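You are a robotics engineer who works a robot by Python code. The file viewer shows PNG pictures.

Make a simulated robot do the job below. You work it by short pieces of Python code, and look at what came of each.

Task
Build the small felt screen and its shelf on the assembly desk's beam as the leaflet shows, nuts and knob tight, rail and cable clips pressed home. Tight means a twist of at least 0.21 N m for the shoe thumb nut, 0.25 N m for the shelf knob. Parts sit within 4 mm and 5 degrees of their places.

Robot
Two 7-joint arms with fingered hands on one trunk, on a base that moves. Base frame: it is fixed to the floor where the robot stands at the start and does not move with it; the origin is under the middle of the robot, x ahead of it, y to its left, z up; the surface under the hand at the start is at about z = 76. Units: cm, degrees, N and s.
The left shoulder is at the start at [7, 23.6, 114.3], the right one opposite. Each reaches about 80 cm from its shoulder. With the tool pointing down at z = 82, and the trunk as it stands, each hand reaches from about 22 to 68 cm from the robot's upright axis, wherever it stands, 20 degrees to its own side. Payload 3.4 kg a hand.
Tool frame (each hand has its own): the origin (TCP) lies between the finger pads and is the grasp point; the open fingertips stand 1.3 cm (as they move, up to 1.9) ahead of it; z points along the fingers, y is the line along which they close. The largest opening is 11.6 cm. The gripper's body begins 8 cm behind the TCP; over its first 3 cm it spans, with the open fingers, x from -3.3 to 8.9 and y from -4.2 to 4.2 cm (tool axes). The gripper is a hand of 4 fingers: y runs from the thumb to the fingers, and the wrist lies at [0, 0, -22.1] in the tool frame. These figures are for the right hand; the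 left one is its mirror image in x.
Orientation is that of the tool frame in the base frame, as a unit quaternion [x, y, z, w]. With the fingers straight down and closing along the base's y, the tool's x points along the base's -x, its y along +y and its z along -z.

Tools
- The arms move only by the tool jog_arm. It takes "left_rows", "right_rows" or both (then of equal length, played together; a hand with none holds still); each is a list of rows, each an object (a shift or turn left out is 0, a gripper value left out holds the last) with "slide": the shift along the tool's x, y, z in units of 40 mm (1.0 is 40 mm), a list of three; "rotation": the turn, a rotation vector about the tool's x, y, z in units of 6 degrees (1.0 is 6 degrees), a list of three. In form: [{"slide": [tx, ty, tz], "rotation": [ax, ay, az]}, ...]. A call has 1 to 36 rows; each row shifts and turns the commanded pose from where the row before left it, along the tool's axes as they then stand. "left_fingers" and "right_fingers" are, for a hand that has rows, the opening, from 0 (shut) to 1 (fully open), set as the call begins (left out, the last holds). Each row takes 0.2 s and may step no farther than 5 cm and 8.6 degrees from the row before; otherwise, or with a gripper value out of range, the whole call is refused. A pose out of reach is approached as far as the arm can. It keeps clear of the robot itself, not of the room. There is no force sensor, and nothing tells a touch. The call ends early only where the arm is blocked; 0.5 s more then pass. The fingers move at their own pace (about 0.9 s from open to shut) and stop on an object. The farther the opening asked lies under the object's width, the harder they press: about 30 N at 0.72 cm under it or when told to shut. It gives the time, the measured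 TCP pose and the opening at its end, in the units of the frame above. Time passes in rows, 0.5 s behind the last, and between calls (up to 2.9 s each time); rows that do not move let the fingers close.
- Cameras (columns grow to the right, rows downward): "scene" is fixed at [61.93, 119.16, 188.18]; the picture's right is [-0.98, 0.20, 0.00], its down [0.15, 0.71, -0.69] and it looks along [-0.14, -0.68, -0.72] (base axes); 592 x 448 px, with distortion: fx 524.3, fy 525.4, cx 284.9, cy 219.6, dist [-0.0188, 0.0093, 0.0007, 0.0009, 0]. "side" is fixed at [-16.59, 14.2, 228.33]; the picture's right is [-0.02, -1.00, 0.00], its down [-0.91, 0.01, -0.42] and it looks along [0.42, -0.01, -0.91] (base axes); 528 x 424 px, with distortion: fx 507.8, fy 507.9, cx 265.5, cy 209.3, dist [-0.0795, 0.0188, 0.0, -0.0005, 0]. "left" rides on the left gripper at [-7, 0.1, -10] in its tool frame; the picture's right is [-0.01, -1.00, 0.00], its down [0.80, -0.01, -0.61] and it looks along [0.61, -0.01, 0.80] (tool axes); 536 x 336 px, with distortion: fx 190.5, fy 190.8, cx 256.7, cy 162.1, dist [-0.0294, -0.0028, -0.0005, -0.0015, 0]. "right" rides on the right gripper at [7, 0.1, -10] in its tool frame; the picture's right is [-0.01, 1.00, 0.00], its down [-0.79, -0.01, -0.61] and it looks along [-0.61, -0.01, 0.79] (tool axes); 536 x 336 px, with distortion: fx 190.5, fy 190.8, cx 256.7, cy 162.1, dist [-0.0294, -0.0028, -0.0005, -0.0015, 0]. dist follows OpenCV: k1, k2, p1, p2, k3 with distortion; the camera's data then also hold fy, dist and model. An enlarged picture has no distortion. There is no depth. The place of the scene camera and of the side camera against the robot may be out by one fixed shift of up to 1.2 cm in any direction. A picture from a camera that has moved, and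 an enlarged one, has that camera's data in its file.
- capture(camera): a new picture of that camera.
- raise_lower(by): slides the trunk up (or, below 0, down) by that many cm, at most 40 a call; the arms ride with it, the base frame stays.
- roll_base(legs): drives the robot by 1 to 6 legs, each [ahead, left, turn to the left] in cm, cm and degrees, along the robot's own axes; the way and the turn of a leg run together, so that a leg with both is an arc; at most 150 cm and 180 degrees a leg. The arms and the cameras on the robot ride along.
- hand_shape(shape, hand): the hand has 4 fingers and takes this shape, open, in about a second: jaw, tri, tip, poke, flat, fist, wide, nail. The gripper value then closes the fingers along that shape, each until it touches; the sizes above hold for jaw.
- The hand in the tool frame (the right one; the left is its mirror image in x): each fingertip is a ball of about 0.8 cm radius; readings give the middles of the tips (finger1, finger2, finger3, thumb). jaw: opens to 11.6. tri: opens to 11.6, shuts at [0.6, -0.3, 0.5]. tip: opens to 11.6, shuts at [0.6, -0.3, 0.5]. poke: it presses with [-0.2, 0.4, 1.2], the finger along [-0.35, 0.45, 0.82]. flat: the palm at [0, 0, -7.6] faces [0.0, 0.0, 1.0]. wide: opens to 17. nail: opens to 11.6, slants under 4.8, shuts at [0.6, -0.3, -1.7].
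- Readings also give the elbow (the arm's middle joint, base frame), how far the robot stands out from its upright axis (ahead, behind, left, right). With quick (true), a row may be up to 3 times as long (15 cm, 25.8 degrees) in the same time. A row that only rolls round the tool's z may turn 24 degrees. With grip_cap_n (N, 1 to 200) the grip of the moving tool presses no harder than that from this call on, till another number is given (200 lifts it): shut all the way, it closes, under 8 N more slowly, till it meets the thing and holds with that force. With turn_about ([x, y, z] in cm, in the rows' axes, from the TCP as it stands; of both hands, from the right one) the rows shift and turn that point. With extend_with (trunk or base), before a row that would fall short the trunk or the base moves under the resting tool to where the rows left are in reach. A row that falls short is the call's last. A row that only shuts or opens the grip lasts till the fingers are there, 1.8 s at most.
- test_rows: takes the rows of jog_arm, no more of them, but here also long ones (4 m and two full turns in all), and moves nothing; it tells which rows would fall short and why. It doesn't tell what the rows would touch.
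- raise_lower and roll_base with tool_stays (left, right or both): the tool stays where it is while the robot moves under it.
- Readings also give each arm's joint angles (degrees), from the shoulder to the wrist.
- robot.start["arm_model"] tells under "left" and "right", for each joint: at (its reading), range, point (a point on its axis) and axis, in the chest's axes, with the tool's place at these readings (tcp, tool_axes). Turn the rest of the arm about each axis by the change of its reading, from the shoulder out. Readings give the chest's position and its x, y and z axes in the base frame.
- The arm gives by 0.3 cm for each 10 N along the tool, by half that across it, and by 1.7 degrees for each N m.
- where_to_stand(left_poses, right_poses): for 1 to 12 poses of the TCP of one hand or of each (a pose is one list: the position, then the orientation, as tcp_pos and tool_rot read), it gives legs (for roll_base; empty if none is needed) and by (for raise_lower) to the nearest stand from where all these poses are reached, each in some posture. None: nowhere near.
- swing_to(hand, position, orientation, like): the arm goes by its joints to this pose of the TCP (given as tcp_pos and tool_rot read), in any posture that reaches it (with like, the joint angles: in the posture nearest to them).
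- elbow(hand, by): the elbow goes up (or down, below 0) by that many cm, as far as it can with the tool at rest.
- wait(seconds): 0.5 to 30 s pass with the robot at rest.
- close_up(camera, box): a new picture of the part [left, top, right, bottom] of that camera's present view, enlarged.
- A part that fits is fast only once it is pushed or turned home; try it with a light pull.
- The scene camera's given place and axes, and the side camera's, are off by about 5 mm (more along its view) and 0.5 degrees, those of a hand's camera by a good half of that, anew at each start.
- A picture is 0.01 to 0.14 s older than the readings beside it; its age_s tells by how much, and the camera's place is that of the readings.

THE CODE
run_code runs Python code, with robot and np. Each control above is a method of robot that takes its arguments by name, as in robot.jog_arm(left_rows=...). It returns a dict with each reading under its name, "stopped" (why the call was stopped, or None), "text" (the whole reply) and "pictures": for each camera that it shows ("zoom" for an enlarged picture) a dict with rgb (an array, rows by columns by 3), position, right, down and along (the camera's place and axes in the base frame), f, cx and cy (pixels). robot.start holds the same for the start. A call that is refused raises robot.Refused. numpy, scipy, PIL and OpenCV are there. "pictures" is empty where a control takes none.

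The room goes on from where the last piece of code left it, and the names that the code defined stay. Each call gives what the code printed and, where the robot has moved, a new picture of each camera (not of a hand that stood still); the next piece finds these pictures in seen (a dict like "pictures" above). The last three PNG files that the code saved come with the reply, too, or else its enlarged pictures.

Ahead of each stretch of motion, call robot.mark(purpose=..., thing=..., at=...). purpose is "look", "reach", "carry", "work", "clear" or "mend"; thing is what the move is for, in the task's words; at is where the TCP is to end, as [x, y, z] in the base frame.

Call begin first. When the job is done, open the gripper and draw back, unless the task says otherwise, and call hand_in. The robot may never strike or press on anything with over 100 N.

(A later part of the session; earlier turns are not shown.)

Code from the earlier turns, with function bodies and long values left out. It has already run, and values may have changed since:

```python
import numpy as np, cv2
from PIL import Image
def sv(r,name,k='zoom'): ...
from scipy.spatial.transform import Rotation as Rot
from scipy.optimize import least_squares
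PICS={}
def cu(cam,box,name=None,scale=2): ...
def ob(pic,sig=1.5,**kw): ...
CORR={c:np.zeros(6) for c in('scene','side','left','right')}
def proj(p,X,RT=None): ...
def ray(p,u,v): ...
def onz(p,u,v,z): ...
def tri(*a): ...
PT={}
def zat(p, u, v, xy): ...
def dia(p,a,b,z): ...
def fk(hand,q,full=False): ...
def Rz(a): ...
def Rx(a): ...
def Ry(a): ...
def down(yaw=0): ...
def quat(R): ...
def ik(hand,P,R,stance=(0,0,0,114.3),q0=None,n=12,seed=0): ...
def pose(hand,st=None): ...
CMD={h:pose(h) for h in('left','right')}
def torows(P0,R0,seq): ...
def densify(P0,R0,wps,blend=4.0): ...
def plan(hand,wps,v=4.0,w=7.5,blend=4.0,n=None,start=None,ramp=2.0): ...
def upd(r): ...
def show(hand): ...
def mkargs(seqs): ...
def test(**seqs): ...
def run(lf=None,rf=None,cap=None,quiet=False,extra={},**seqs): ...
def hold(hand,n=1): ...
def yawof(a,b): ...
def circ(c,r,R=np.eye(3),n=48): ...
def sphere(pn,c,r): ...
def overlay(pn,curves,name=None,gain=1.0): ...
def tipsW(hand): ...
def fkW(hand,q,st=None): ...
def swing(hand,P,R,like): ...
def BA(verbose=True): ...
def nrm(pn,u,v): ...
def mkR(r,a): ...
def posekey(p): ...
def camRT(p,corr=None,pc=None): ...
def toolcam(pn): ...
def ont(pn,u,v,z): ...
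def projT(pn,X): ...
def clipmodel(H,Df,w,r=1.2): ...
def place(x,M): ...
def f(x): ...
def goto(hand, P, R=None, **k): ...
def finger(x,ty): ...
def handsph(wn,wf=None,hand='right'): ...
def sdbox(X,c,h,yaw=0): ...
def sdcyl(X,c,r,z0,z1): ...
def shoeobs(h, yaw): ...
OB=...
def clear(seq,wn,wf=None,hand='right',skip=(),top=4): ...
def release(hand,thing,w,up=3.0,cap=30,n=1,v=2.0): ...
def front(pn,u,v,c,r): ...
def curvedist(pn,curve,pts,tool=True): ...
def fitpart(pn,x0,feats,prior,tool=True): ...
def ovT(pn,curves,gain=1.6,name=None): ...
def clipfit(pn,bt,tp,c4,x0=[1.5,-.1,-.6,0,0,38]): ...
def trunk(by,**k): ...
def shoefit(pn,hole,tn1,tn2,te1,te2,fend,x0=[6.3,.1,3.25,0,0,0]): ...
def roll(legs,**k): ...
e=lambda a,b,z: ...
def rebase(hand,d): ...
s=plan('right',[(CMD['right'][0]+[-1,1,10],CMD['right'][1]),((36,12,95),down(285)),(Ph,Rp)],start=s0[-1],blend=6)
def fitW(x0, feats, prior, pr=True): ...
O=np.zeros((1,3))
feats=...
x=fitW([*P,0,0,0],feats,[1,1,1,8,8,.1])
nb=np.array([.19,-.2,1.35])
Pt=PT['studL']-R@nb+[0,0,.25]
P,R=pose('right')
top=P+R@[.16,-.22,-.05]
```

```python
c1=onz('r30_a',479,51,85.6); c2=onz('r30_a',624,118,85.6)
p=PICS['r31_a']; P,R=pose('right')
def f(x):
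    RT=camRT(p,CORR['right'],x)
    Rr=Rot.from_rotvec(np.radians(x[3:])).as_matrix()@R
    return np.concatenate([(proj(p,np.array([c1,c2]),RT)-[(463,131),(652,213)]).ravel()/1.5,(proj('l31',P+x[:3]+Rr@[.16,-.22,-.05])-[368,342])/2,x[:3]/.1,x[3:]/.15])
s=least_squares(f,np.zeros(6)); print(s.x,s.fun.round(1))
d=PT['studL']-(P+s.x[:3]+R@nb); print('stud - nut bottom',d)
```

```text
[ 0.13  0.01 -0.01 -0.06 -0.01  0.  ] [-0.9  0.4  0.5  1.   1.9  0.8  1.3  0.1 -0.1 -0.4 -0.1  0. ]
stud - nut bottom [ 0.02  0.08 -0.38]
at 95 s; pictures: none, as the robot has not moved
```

```python
Pc,Rc=CMD['right']; Pn=Pc+[.02,.06,0]
r=run(right=[(Pn-[0,0,.15],Rc)]+plan('right',[(Pn-[0,0,.85],Rc)],v=.25,ramp=1,start=(Pn-[0,0,.15],Rc)))
p=cu('left',[300,115,370,165],'l32')
p=cu('right',[200,70,320,205],'r32_a')
```

```text
right t 96.7 P [26.94 28.59 88.23] err [-0.02  0.06  0.02] rot err(base) [-0.13  0.22 -0.18] w 0.0 stopped None
   q [74.8, -12.0, -102.2, 90.7, -105.0, 81.5, -100.1] elbow [32.06, -1.2, 115.7] chest [0.23, 14.32, 123.2]
   tips [[1.88, 0.61, 0.44], [-1.81, 0.0, 0.26], [-1.97, -0.6, 0.56], [2.0, -0.17, 0.3]]
at 97 s; pictures: scene, right, side, l32.png, r32_a.png
```

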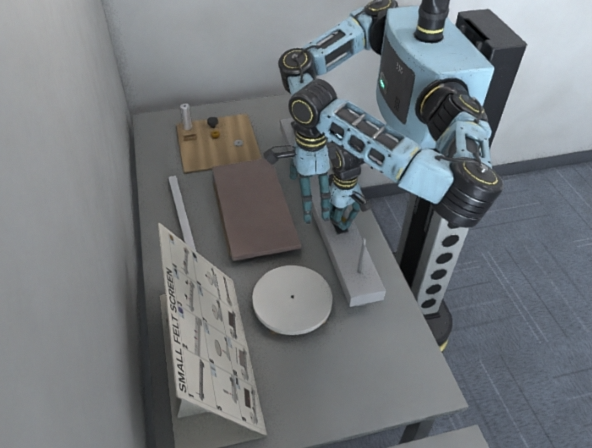

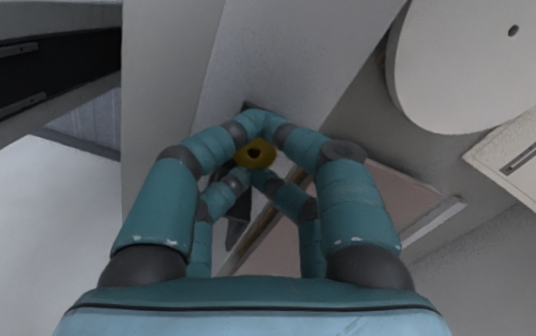

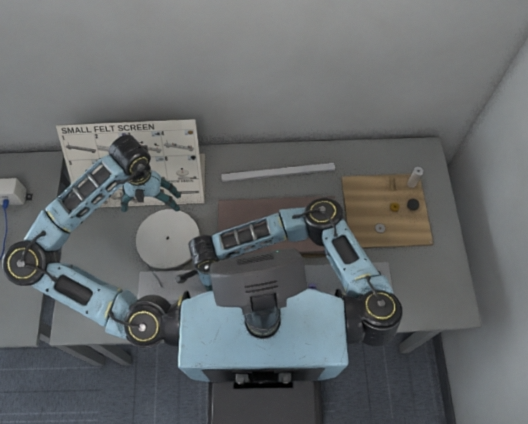

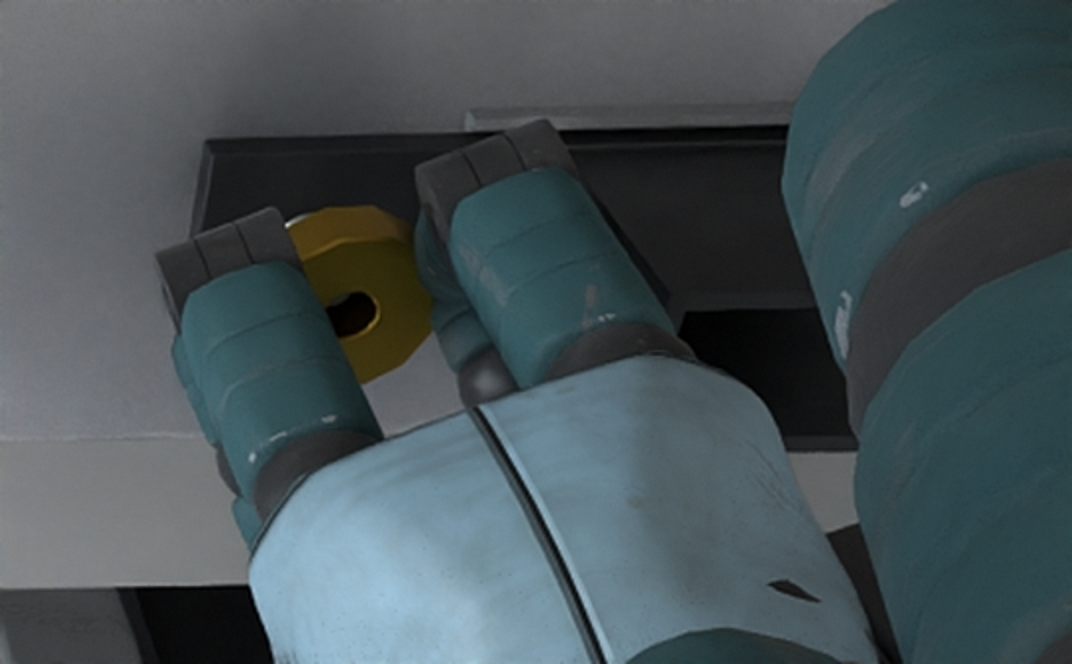

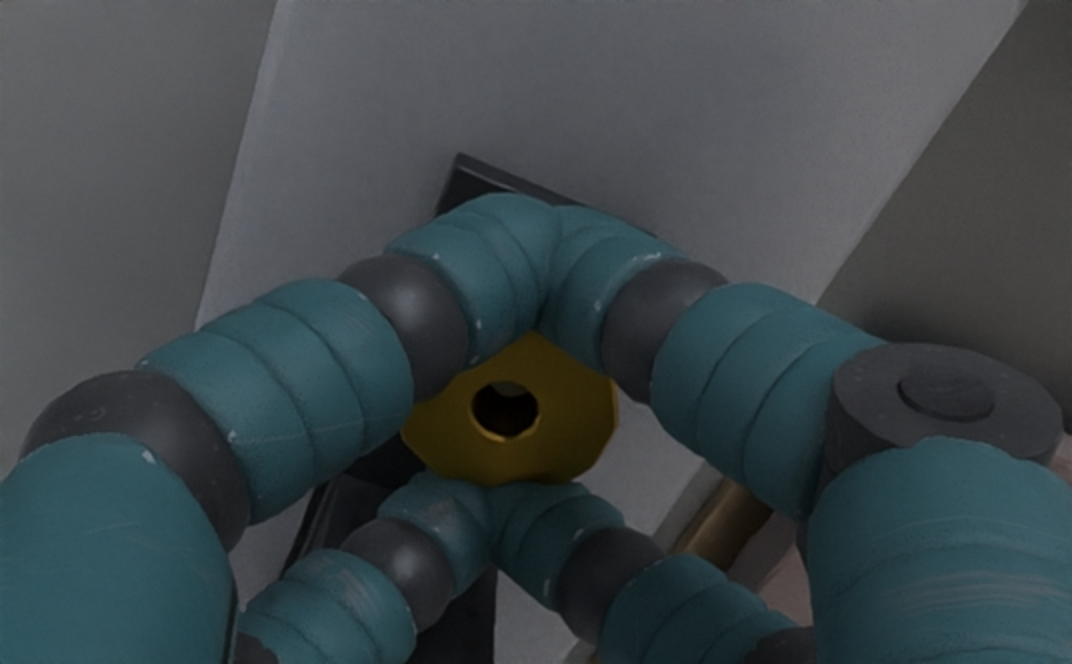

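```python
Pc,Rc=CMD['right']
r=run(right=plan('right',[(Pc-[0,0,.5],Rc)],v=.25,ramp=1))
p=cu('left',[300,115,370,165],'l33')
p=cu('right',[200,70,320,205],'r33_a')
```

```text
right t 97.8 P [26.97 28.51 87.84] err [ 0.01 -0.02  0.13] rot err(base) [-0.13  0.22 -0.18] w 0.0 stopped None
   q [74.4, -12.0, -102.7, 90.4, -105.4, 81.0, -100.2] elbow [31.78, -1.08, 115.67] chest [0.23, 14.36, 123.2]
   tips [[1.88, 0.61, 0.44], [-1.81, 0.0, 0.26], [-1.97, -0.6, 0.56], [2.0, -0.17, 0.3]]
at 98 s; pictures: scene, right, side, l33.png, r33_a.png
```

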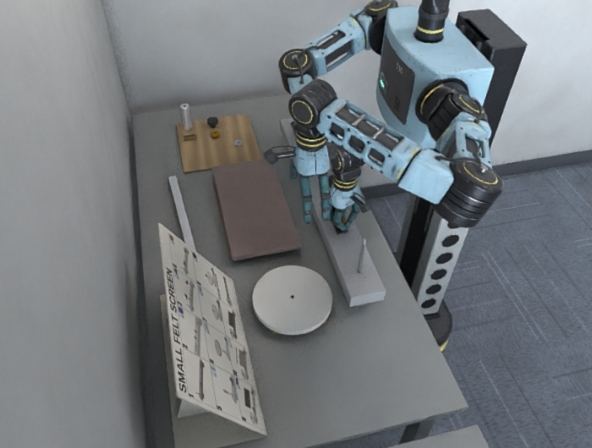

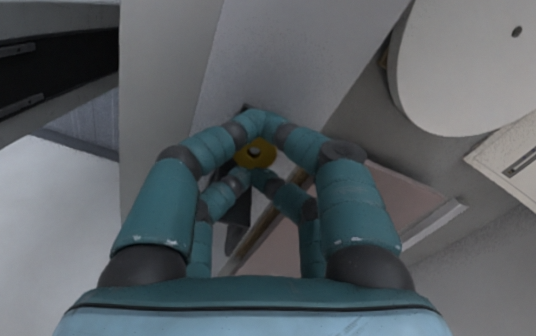

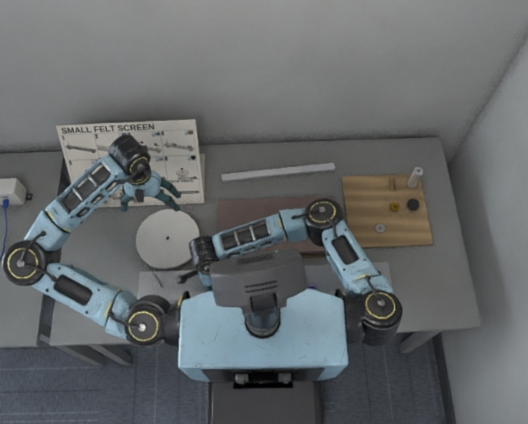

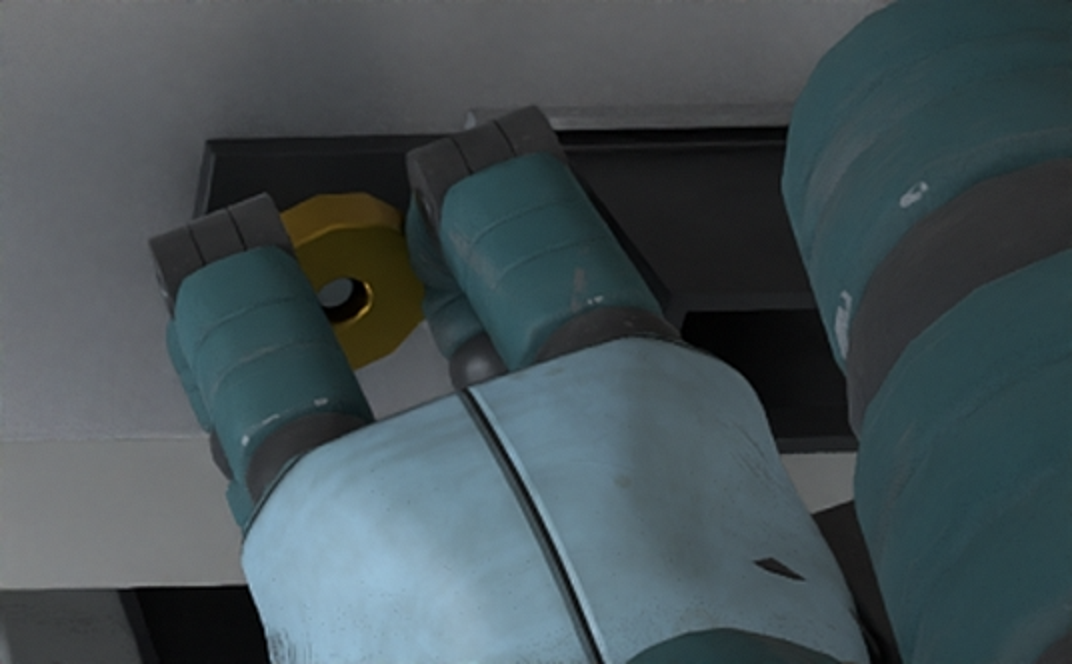

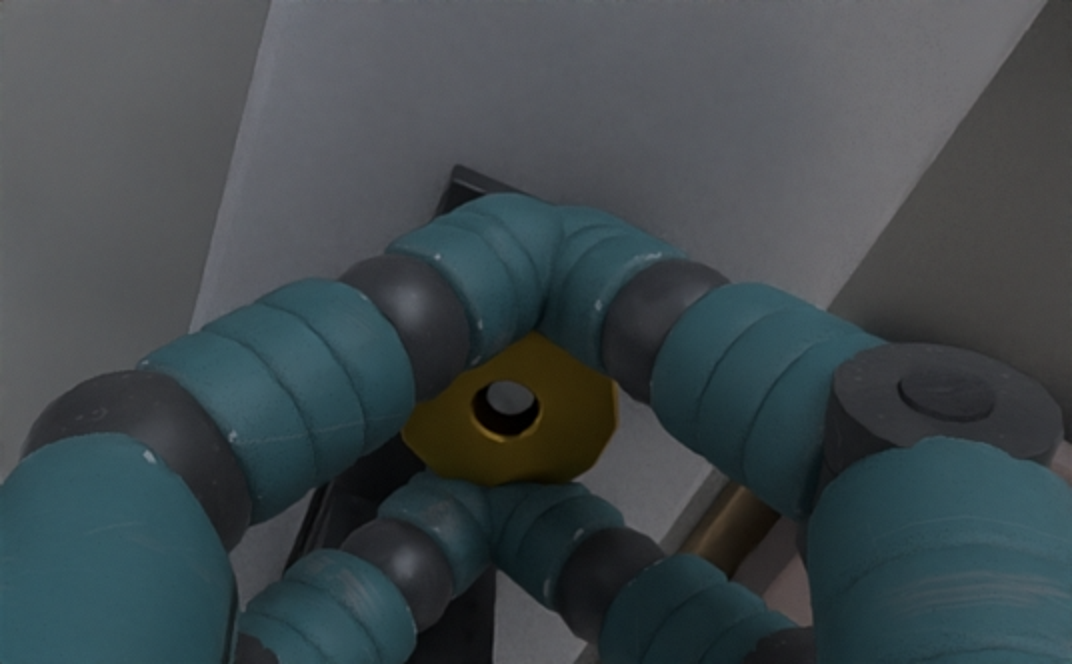

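```python
Pc,Rc=CMD['right']
r=run(right=plan('right',[(Pc-[0,0,.5],Rc)],v=.25,ramp=1))
p=cu('left',[300,115,370,165],'l34')
p=cu('right',[200,70,320,205],'r34_a')
```

```text
right t 98.8 P [27.   28.63 87.66] err [0.04 0.1  0.45] rot err(base) [-0.04  0.16 -0.12] w 0.0 stopped None
   q [74.2, -12.1, -102.9, 90.1, -105.5, 80.7, -100.4] elbow [32.0, -1.07, 115.7] chest [0.26, 14.47, 123.18]
   tips [[1.88, 0.61, 0.44], [-1.81, 0.0, 0.26], [-1.97, -0.6, 0.56], [2.12, 0.02, 0.35]]
at 99 s; pictures: scene, side, l34.png, r34_a.png
```

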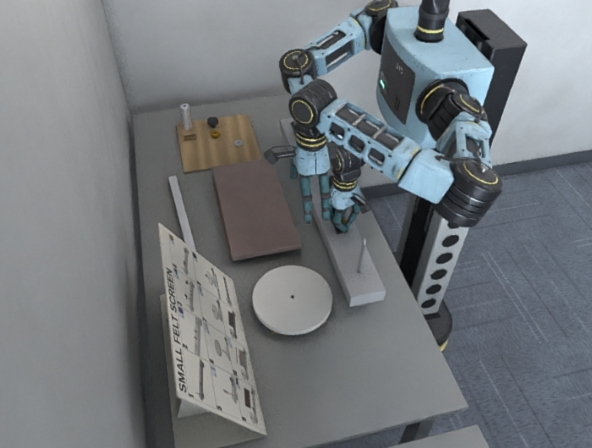

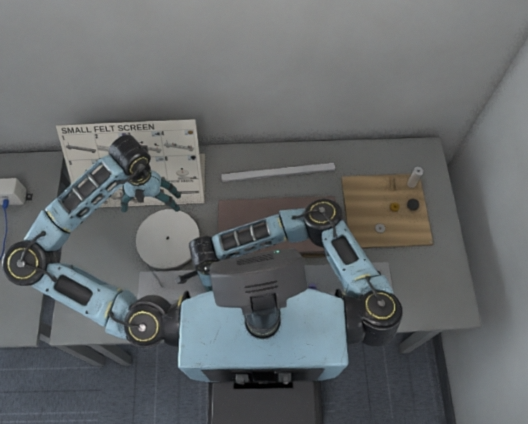

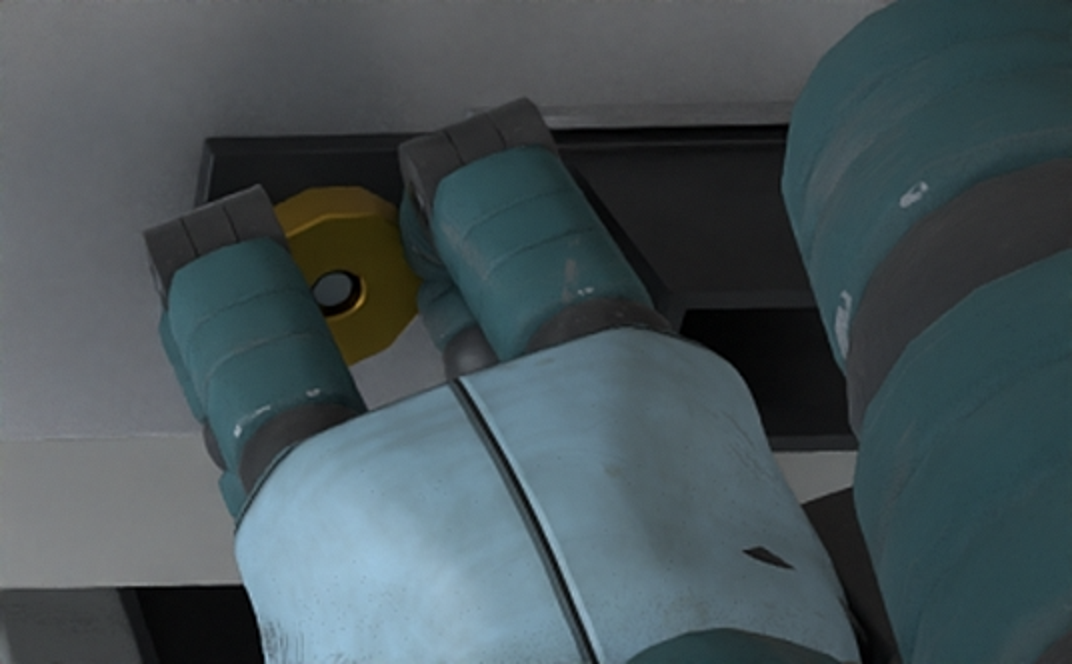

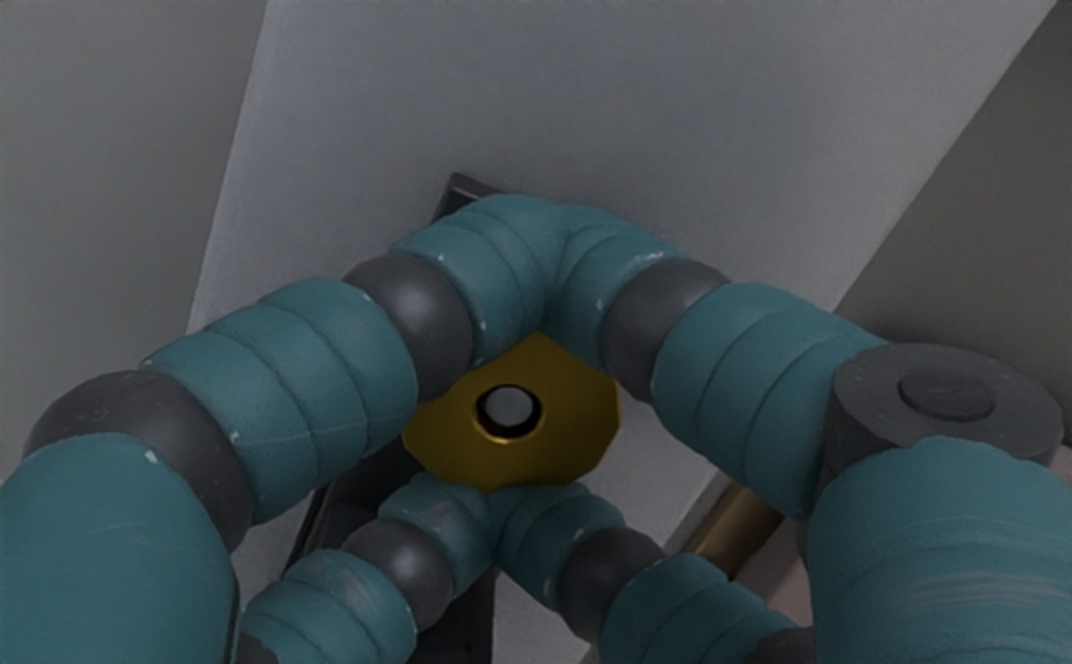

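```python
Pc,Rc=CMD['right']; AX=Pc+Rc@[.19,-.2,0]; print(AX)
def about(ax,off,yaw,z): R=down(yaw); P=np.array(ax)-R@np.array([off[0],off[1],0]); P[2]=z; return (P,R)
robot.mark(purpose='work',thing='shoe thumb nut',at=[26.8,28.6,87.2])
s=[about(AX,(.19,-.2),y,z) for y,z in zip(np.linspace(295.6,246.6,7)[1:],[87.35,87.42,87.42,87.4,87.38,87.37])]
r=run(right=s)
p=cu('left',[300,115,370,165],'l35')
p=cu('right',[200,70,320,205],'r35_a')
```

```text
[26.69 28.61 87.21]
right t 100.5 P [26.88 28.41 87.57] err [0.08 0.05 0.2 ] rot err(base) [-0.03  0.25 -0.01] w 0.0 stopped None
   q [69.0, -10.8, -99.9, 90.3, -110.5, 84.5, -52.8] elbow [31.36, -1.32, 113.89] chest [0.21, 14.32, 123.53]
   tips [[1.88, 0.61, 0.44], [-1.81, 0.0, 0.26], [-1.97, -0.6, 0.56], [2.12, 0.02, 0.35]]
at 101 s; pictures: scene, right, side, l35.png, r35_a.png
```

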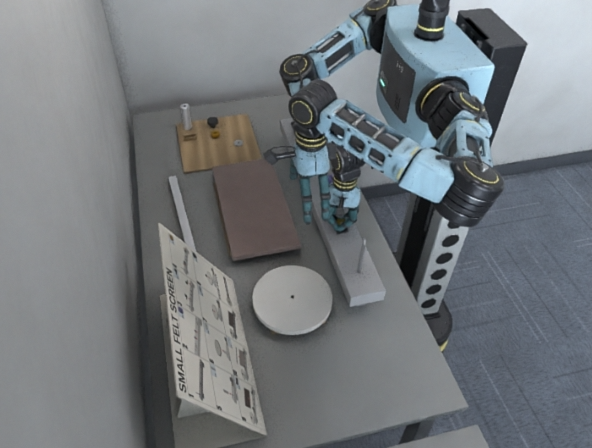

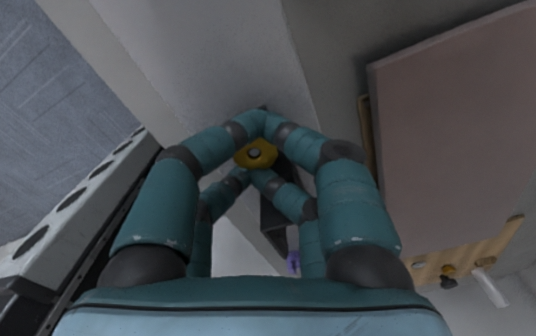

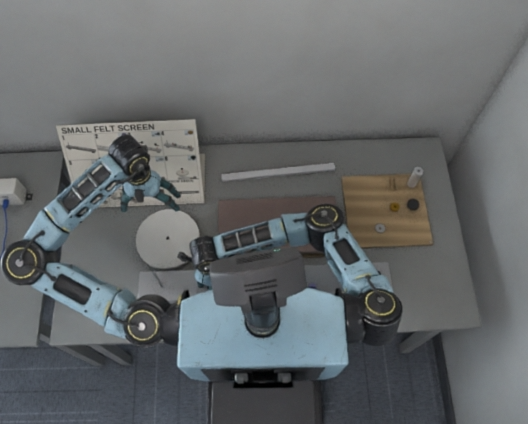

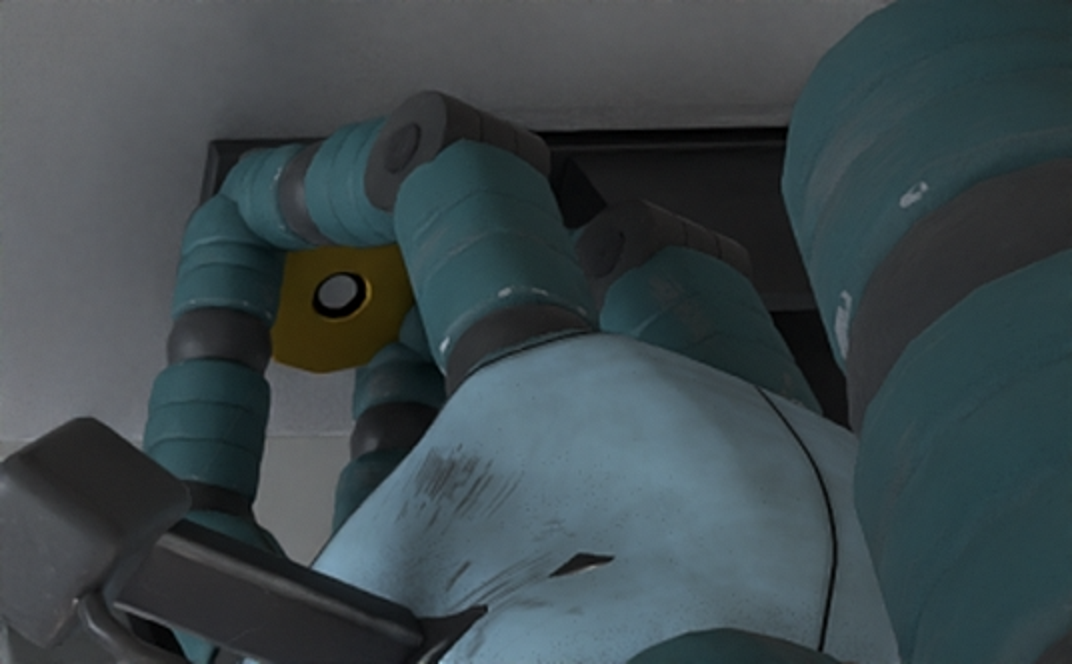

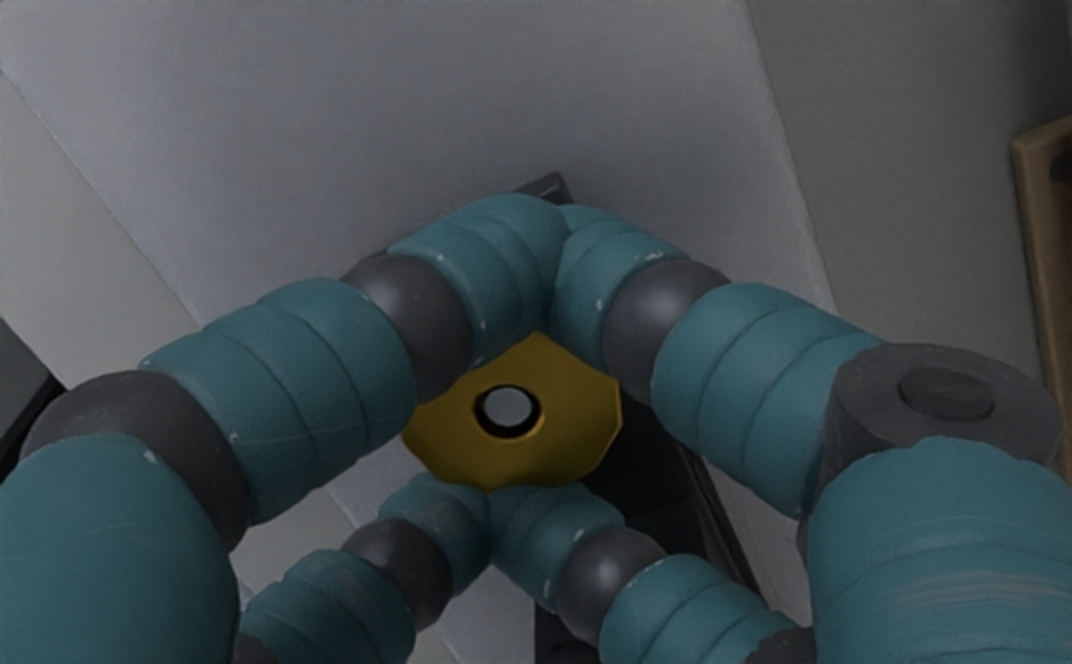

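```python
for w in(2.2,3.5):
  for z in(87.55,87.1):
    c=[clear([about(PT['studL'],(-1.9,0),271.6+a,z)],w,skip=[k for k in OB if k!='sh1'])[0][1] for a in range(40,71,5)]
    print(w,z,c)
s=[about(AX,(-1.9,0),y,87.5) for y in list(np.arange(250,326,7.5))+list(np.arange(325,215,-7.5))]
r=test(right=s)
for kw in [dict(right_rows=[{'rotation':[0,0,-3.5]}],turn_about=[-1.9,0,0])]:
    try: print(robot.test_rows(**kw)['text'])
    except Exception as e: print(repr(e))
```

```text
2.2 87.55 [0.65, 0.65, 0.45, 0.13, -0.18, -0.44, -0.59]
2.2 87.1 [0.2, 0.2, 0.2, 0.09, -0.25, -0.58, -0.78]
3.5 87.55 [0.69, 0.66, 0.46, 0.12, -0.23, -0.58, -0.83]
3.5 87.1 [0.26, 0.22, 0.2, 0.12, -0.24, -0.6, -0.94]
every row is in reach
right fingertips at the last pose, as now bent (base frame): [[30.0, 30.5, 87.0], [26.7, 28.5, 87.2], [26.3, 29.0, 86.9], [29.8, 31.1, 87.2]]
every row is in reach
right fingertips at the last pose, as now bent (base frame): [[26.8, 30.4, 86.9], [26.1, 26.6, 87.1], [25.5, 26.6, 86.8], [26.2, 30.6, 87.1]]
at 101 s; pictures: scene, side
```

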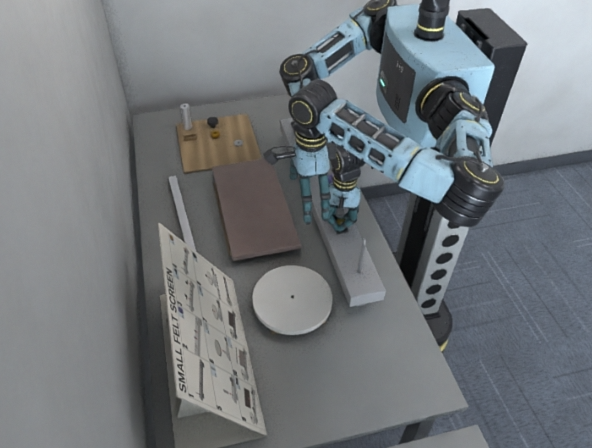

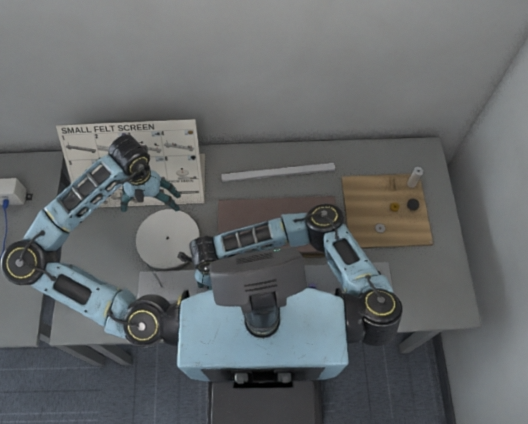

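```python
Y0=271.6; HALF=52
s=[about(AX,(-1.9*min(1,t*2.2),0),y,87.5) for t,y in zip(np.linspace(0,1,11)[1:],np.linspace(246.6,Y0+HALF,11)[1:])]
s[0]=about(AX,(-.75,-.1),254.3,87.5)
print(clear([(P+PT['studL']*[1,1,0]-AX*[1,1,0],R) for P,R in hold('right')+s],3.8,skip=['studL']))
r=run(right=hold('right',1)+s,rf=3.8/11.6,cap=30)
p=cu('right',[200,120,320,230],'r36_a')
p=cu('left',[300,115,370,165],'l36')
```

```text
[('sh1', 0.02), ('beam', 1.02), ('rod', 3.64), ('panel', 9.05)]
right t 104.0 P [25.33 29.73 87.49] err [ 0.17 -0.01 -0.01] rot err(base) [-0.18  0.18 -0.22] w 3.95 stopped None
   q [74.7, -15.6, -104.9, 88.9, -104.7, 79.4, -125.8] elbow [31.16, 0.3, 116.15] chest [0.32, 14.24, 123.55]
   tips [[1.88, 2.73, 0.47], [-1.9, 2.76, 0.47], [-1.96, -2.7, 0.55], [1.97, -2.62, 0.42]]
at 104 s; pictures: scene, right, side, r36_a.png, l36.png
```

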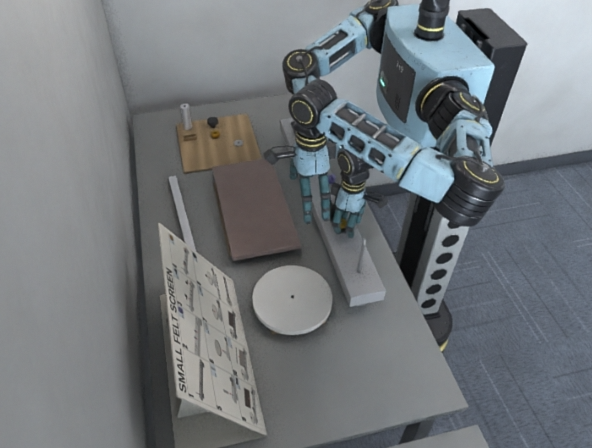

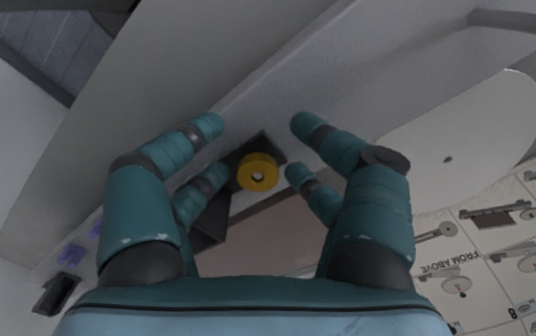

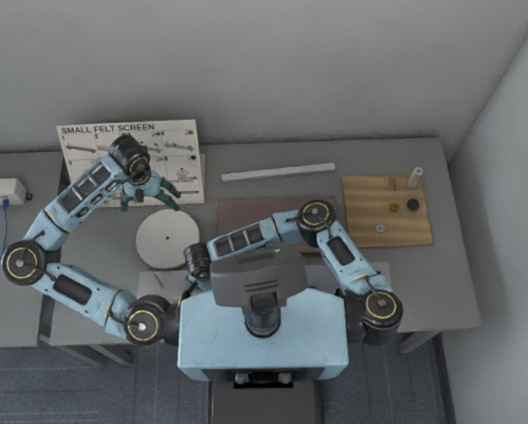

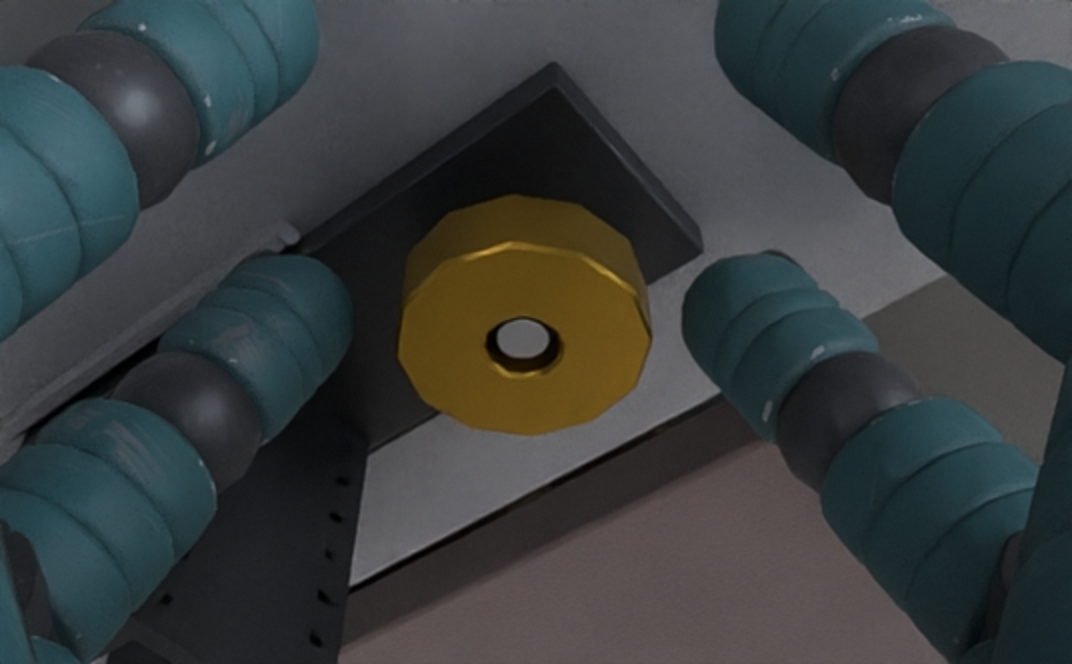

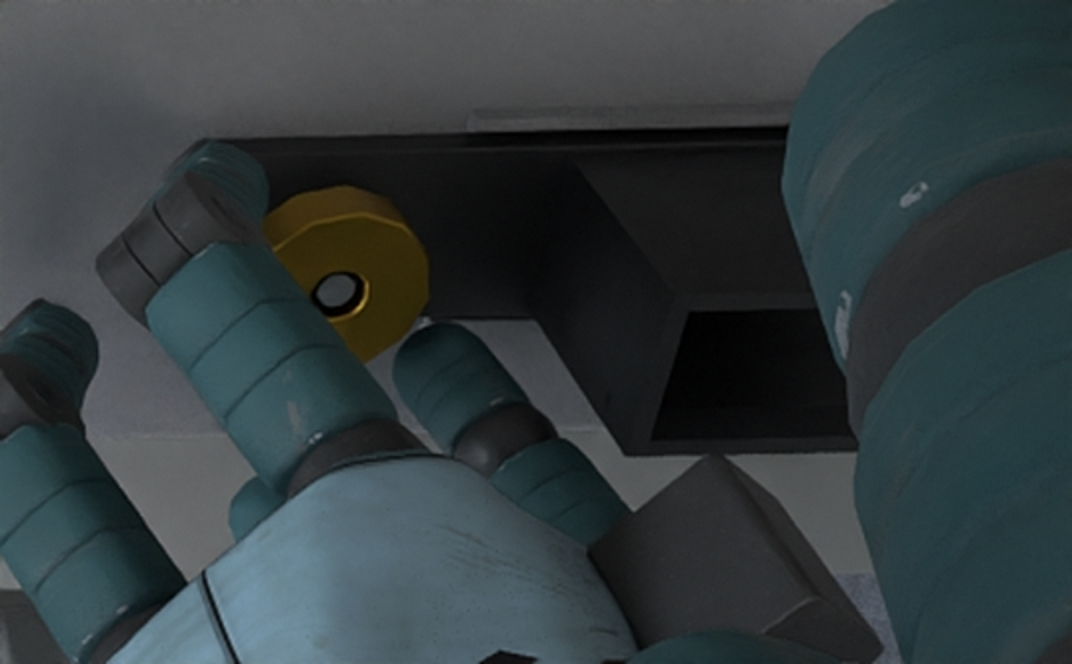

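```python
from scipy.spatial import ConvexHull
from scipy import ndimage as ndi
def polydist(poly,q):
    a=poly; b=np.roll(poly,-1,0); e=b-a; n=np.stack([e[:,1],-e[:,0]],1); n/=np.linalg.norm(n,axis=1)[:,None]
    return ((q[:,None,:]-a[None])*n[None]).sum(2).max(1)
def nutfit(pn,xg=-1.9,ov=False,zs=None,ph0=None):
    p=PICS[pn]; im=cv2.resize(cv2.GaussianBlur(p['rgb'],(0,0),.7),None,fx=2,fy=2,interpolation=cv2.INTER_CUBIC).astype(float)
    r,g,b=im[...,0],im[...,1],im[...,2]; yv=(r-b)/(r+b+20); m=(yv>.33)&(g>b+10)
    lab,n=ndi.label(m); c=projT(pn,np.array([xg+.9,0,0.])).round().astype(int)
    sz=ndi.sum(m,lab,range(1,n+1)); cm=ndi.center_of_mass(m,lab,range(1,n+1)); k=np.argmax([s/(1+(np.hypot(q[1]-c[0],q[0]-c[1])/100)**4) for s,q in zip(sz,cm)])+1
    m=lab==k; mf=ndi.binary_fill_holes(m); hole=ndi.binary_opening(mf&~m,iterations=3)
    teal=ndi.binary_dilation(ndi.binary_opening((g>r+8)&(b>r+8)&((g-r)/(g+r+1)>.12),iterations=2),iterations=9)
    cs=cv2.findContours(mf.astype(np.uint8),cv2.RETR_EXTERNAL,cv2.CHAIN_APPROX_NONE)[0][0][:,0,:]; q=cs[~teal[cs[:,1],cs[:,0]]].astype(float)
    v=im.mean(2); st=hole&(b>0.6*np.percentile(b[hole],90)); st=ndi.binary_opening(st,iterations=3); l2,n2=ndi.label(st); st=l2==(np.argmax(ndi.sum(st,l2,range(1,n2+1)))+1); sc=np.array(ndi.center_of_mass(st))[::-1]
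    def hull(x):
        a=np.radians(x[3]+30*np.arange(12)); ring=np.stack([np.cos(a),np.sin(a),0*a],1)
        X=np.concatenate([ring*1.41,ring*1.465+[0,0,.06],ring*1.465+[0,0,.93]])+x[:3]; uv=projT(pn,X); return uv[ConvexHull(uv).vertices]
    zs=CMD['right'][0][2]-87.35 if zs is None else zs
    sT=ont(pn,*sc,zs); best=None
    for ph in([0,10,20] if ph0 is None else [ph0]):
        s=least_squares(lambda x:np.concatenate([polydist(hull(x),q),(x[:2]-sT[:2])*400]),[sT[0],sT[1],zs,ph],loss='soft_l1')
        if best is None or s.cost<best.cost: best=s
    x=best.x
    if ov:
        o=im.clip(0,255).astype(np.uint8).copy(); cv2.polylines(o,[hull(x).round().astype(np.int32)],True,(255,0,0),1)
        for u in q[::4]: cv2.circle(o,tuple(u.astype(int)),1,(0,255,0))
        cv2.circle(o,tuple(sc.round().astype(int)),2,(255,0,255)); Image.fromarray(o).save('ov_'+pn+'.png')
    return dict(xy=x[:2].round(2),above=round(zs-x[2],3),phase=round(x[3]%30,1),rms=round(np.sqrt(np.mean(best.fun[:len(q)]**2)),2),n=len(q))
print(nutfit('r36_a',ov=True))
def twist(deg,fingers,off=-1.9,step=15,dz=0,pre=1,cap=None,hand='right'):
    # deg>0: clockwise seen from above
    n=int(np.ceil(abs(deg)/step-1e-6)); rows=[{}]*pre+[{'rotation':[0,0,deg/n/6]} for _ in range(n)]
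    if dz: rows=rows+[{'slide':[0,0,dz/4]}] if pre==0 else [{'slide':[0,0,dz/4]}]+rows[1:]
    kw={hand+'_rows':rows,'turn_about':[off,0,0]}
    if fingers is not None: kw[hand+'_fingers']=float(fingers/11.6)
    if cap: kw['grip_cap_n']=cap
    r=upd(robot.jog_arm(**kw)); P,R=CMD[hand]; a=P+R@[off,0,dz]; R2=R@Rz(deg); CMD[hand]=(a-R2@[off,0,0],R2)
    if r['stopped']: print(r['text'])
    return r
r=run(right=hold('right',1),rf=2.2/11.6)
p=cu('right',[200,120,320,230],'r37_a'); print(nutfit('r37_a'))
r=twist(104,None,pre=0); show('right')
p=cu('right',[200,120,320,230],'r38_a'); print(nutfit('r38_a',ov=True))
```

```text
{'xy': array([-1.85,  0.03]), 'above': np.float64(0.281), 'phase': np.float64(26.0), 'rms': np.float64(2.3), 'n': 742}
right t 105.7 P [25.26 29.84 87.46] err [ 0.1   0.1  -0.04] rot err(base) [-0.18  0.18 -0.22] w 2.26 stopped None
   q [74.7, -15.7, -104.9, 88.7, -104.7, 79.5, -125.7] elbow [31.42, 0.37, 116.42] chest [0.32, 14.26, 123.55]
   tips [[1.87, 1.77, 0.55], [-1.88, 2.24, 0.52], [-1.9, -2.14, 0.43], [1.89, -1.92, 0.45]]
{'xy': array([-1.89,  0.  ]), 'above': np.float64(0.3), 'phase': np.float64(23.8), 'rms': np.float64(1.93), 'n': 646}
Traceback (most recent call last):
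  File "code72", line 43, in <module>
    r=twist(104,None,pre=0); show('right')
  File "code72", line 38, in twist
    r=upd(robot.jog_arm(**kw)); P,R=CMD[hand]; a=P+R@[off,0,dz]; R2=R@Rz(deg); CMD[hand]=(a-R2@[off,0,0],R2)
          ~~~~~~~~~~~~~^^^^^^
Refused: row 1 steps farther than a row can; nothing moved
at 106 s; pictures: scene, right, side, ov_r36_a.png, r37_a.png
```

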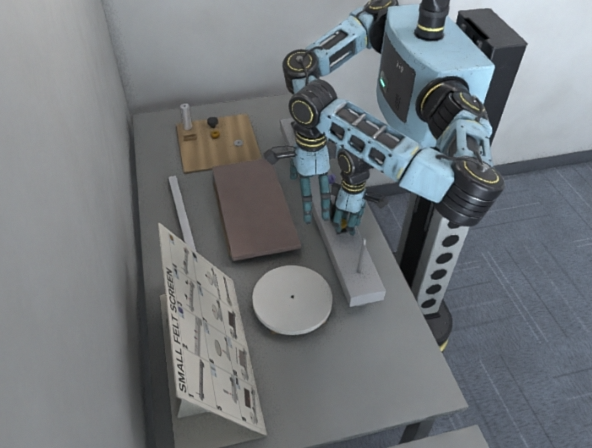

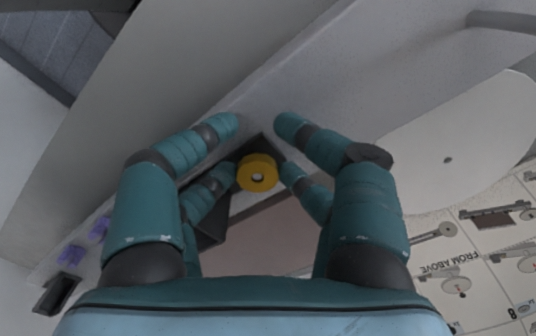

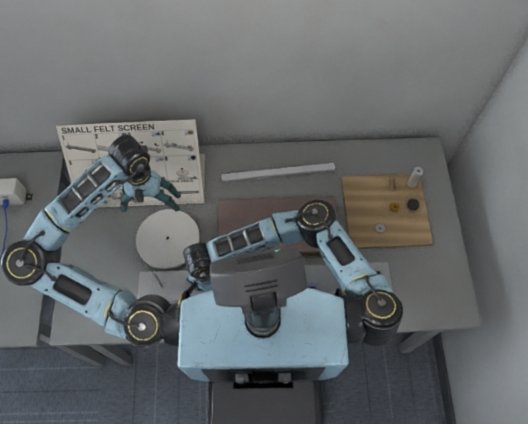

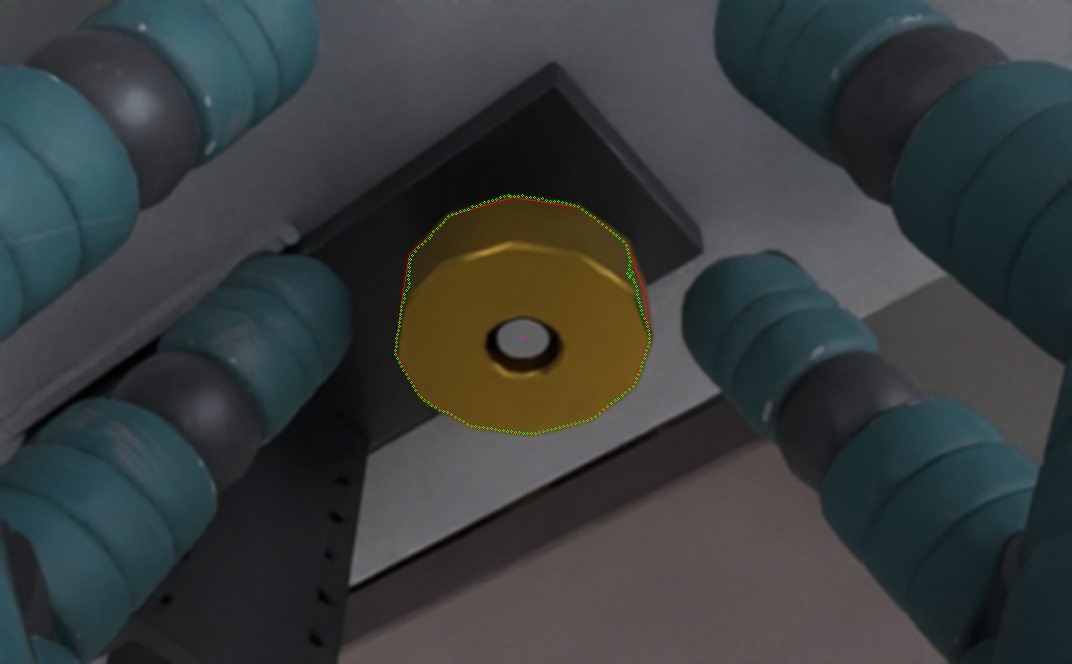

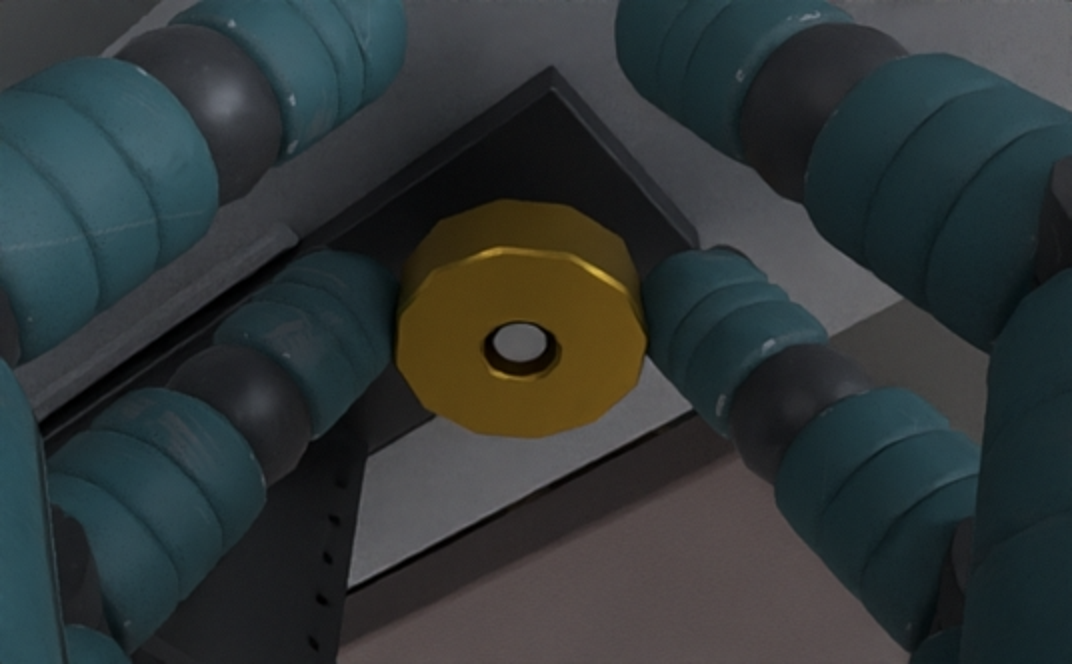

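```python
def twist(deg,fingers,off=-1.9,step=13,dz=0,pre=1,cap=None,hand='right'):
    n=int(np.ceil(abs(deg)/step-1e-6)); rows=[{}]*pre+[{'rotation':[0,0,deg/n/6],'slide':[0,0,dz/4/n]} for _ in range(n)]
    kw={hand+'_rows':rows,'turn_about':[off,0,0]}
    if step>8.6: kw['quick']=True
    if fingers is not None: kw[hand+'_fingers']=float(fingers/11.6)
    if cap: kw['grip_cap_n']=cap
    r=upd(robot.jog_arm(**kw)); P,R=CMD[hand]; a=P+R@[off,0,dz]; R2=R@Rz(deg); CMD[hand]=(a-R2@[off,0,0],R2)
    if r['stopped']: print(r['text'])
    return r
r=twist(104,1.5,pre=1,dz=.05); show('right')
p=cu('right',[200,120,320,230],'r38_a'); print(nutfit('r38_a',ov=True))
```

```text
right t 108.6 P [28.15 29.86 87.55] err [-0.01  0.03  0.1 ] rot err(base) [-0.29  0.14 -0.34] w 1.79 stopped None
   q [67.0, -13.2, -97.6, 84.6, -112.1, 86.2, -29.3] elbow [30.54, -0.41, 112.71] chest [0.35, 14.28, 123.37]
   tips [[1.96, 0.36, -0.06], [-1.93, 1.96, 0.57], [-1.81, -1.95, 0.47], [1.93, -0.83, 0.03]]
{'xy': array([-1.91, -0.02]), 'above': np.float64(0.221), 'phase': np.float64(17.3), 'rms': np.float64(2.68), 'n': 609}
at 109 s; pictures: scene, right, side, r38_a.png, ov_r38_a.png
```

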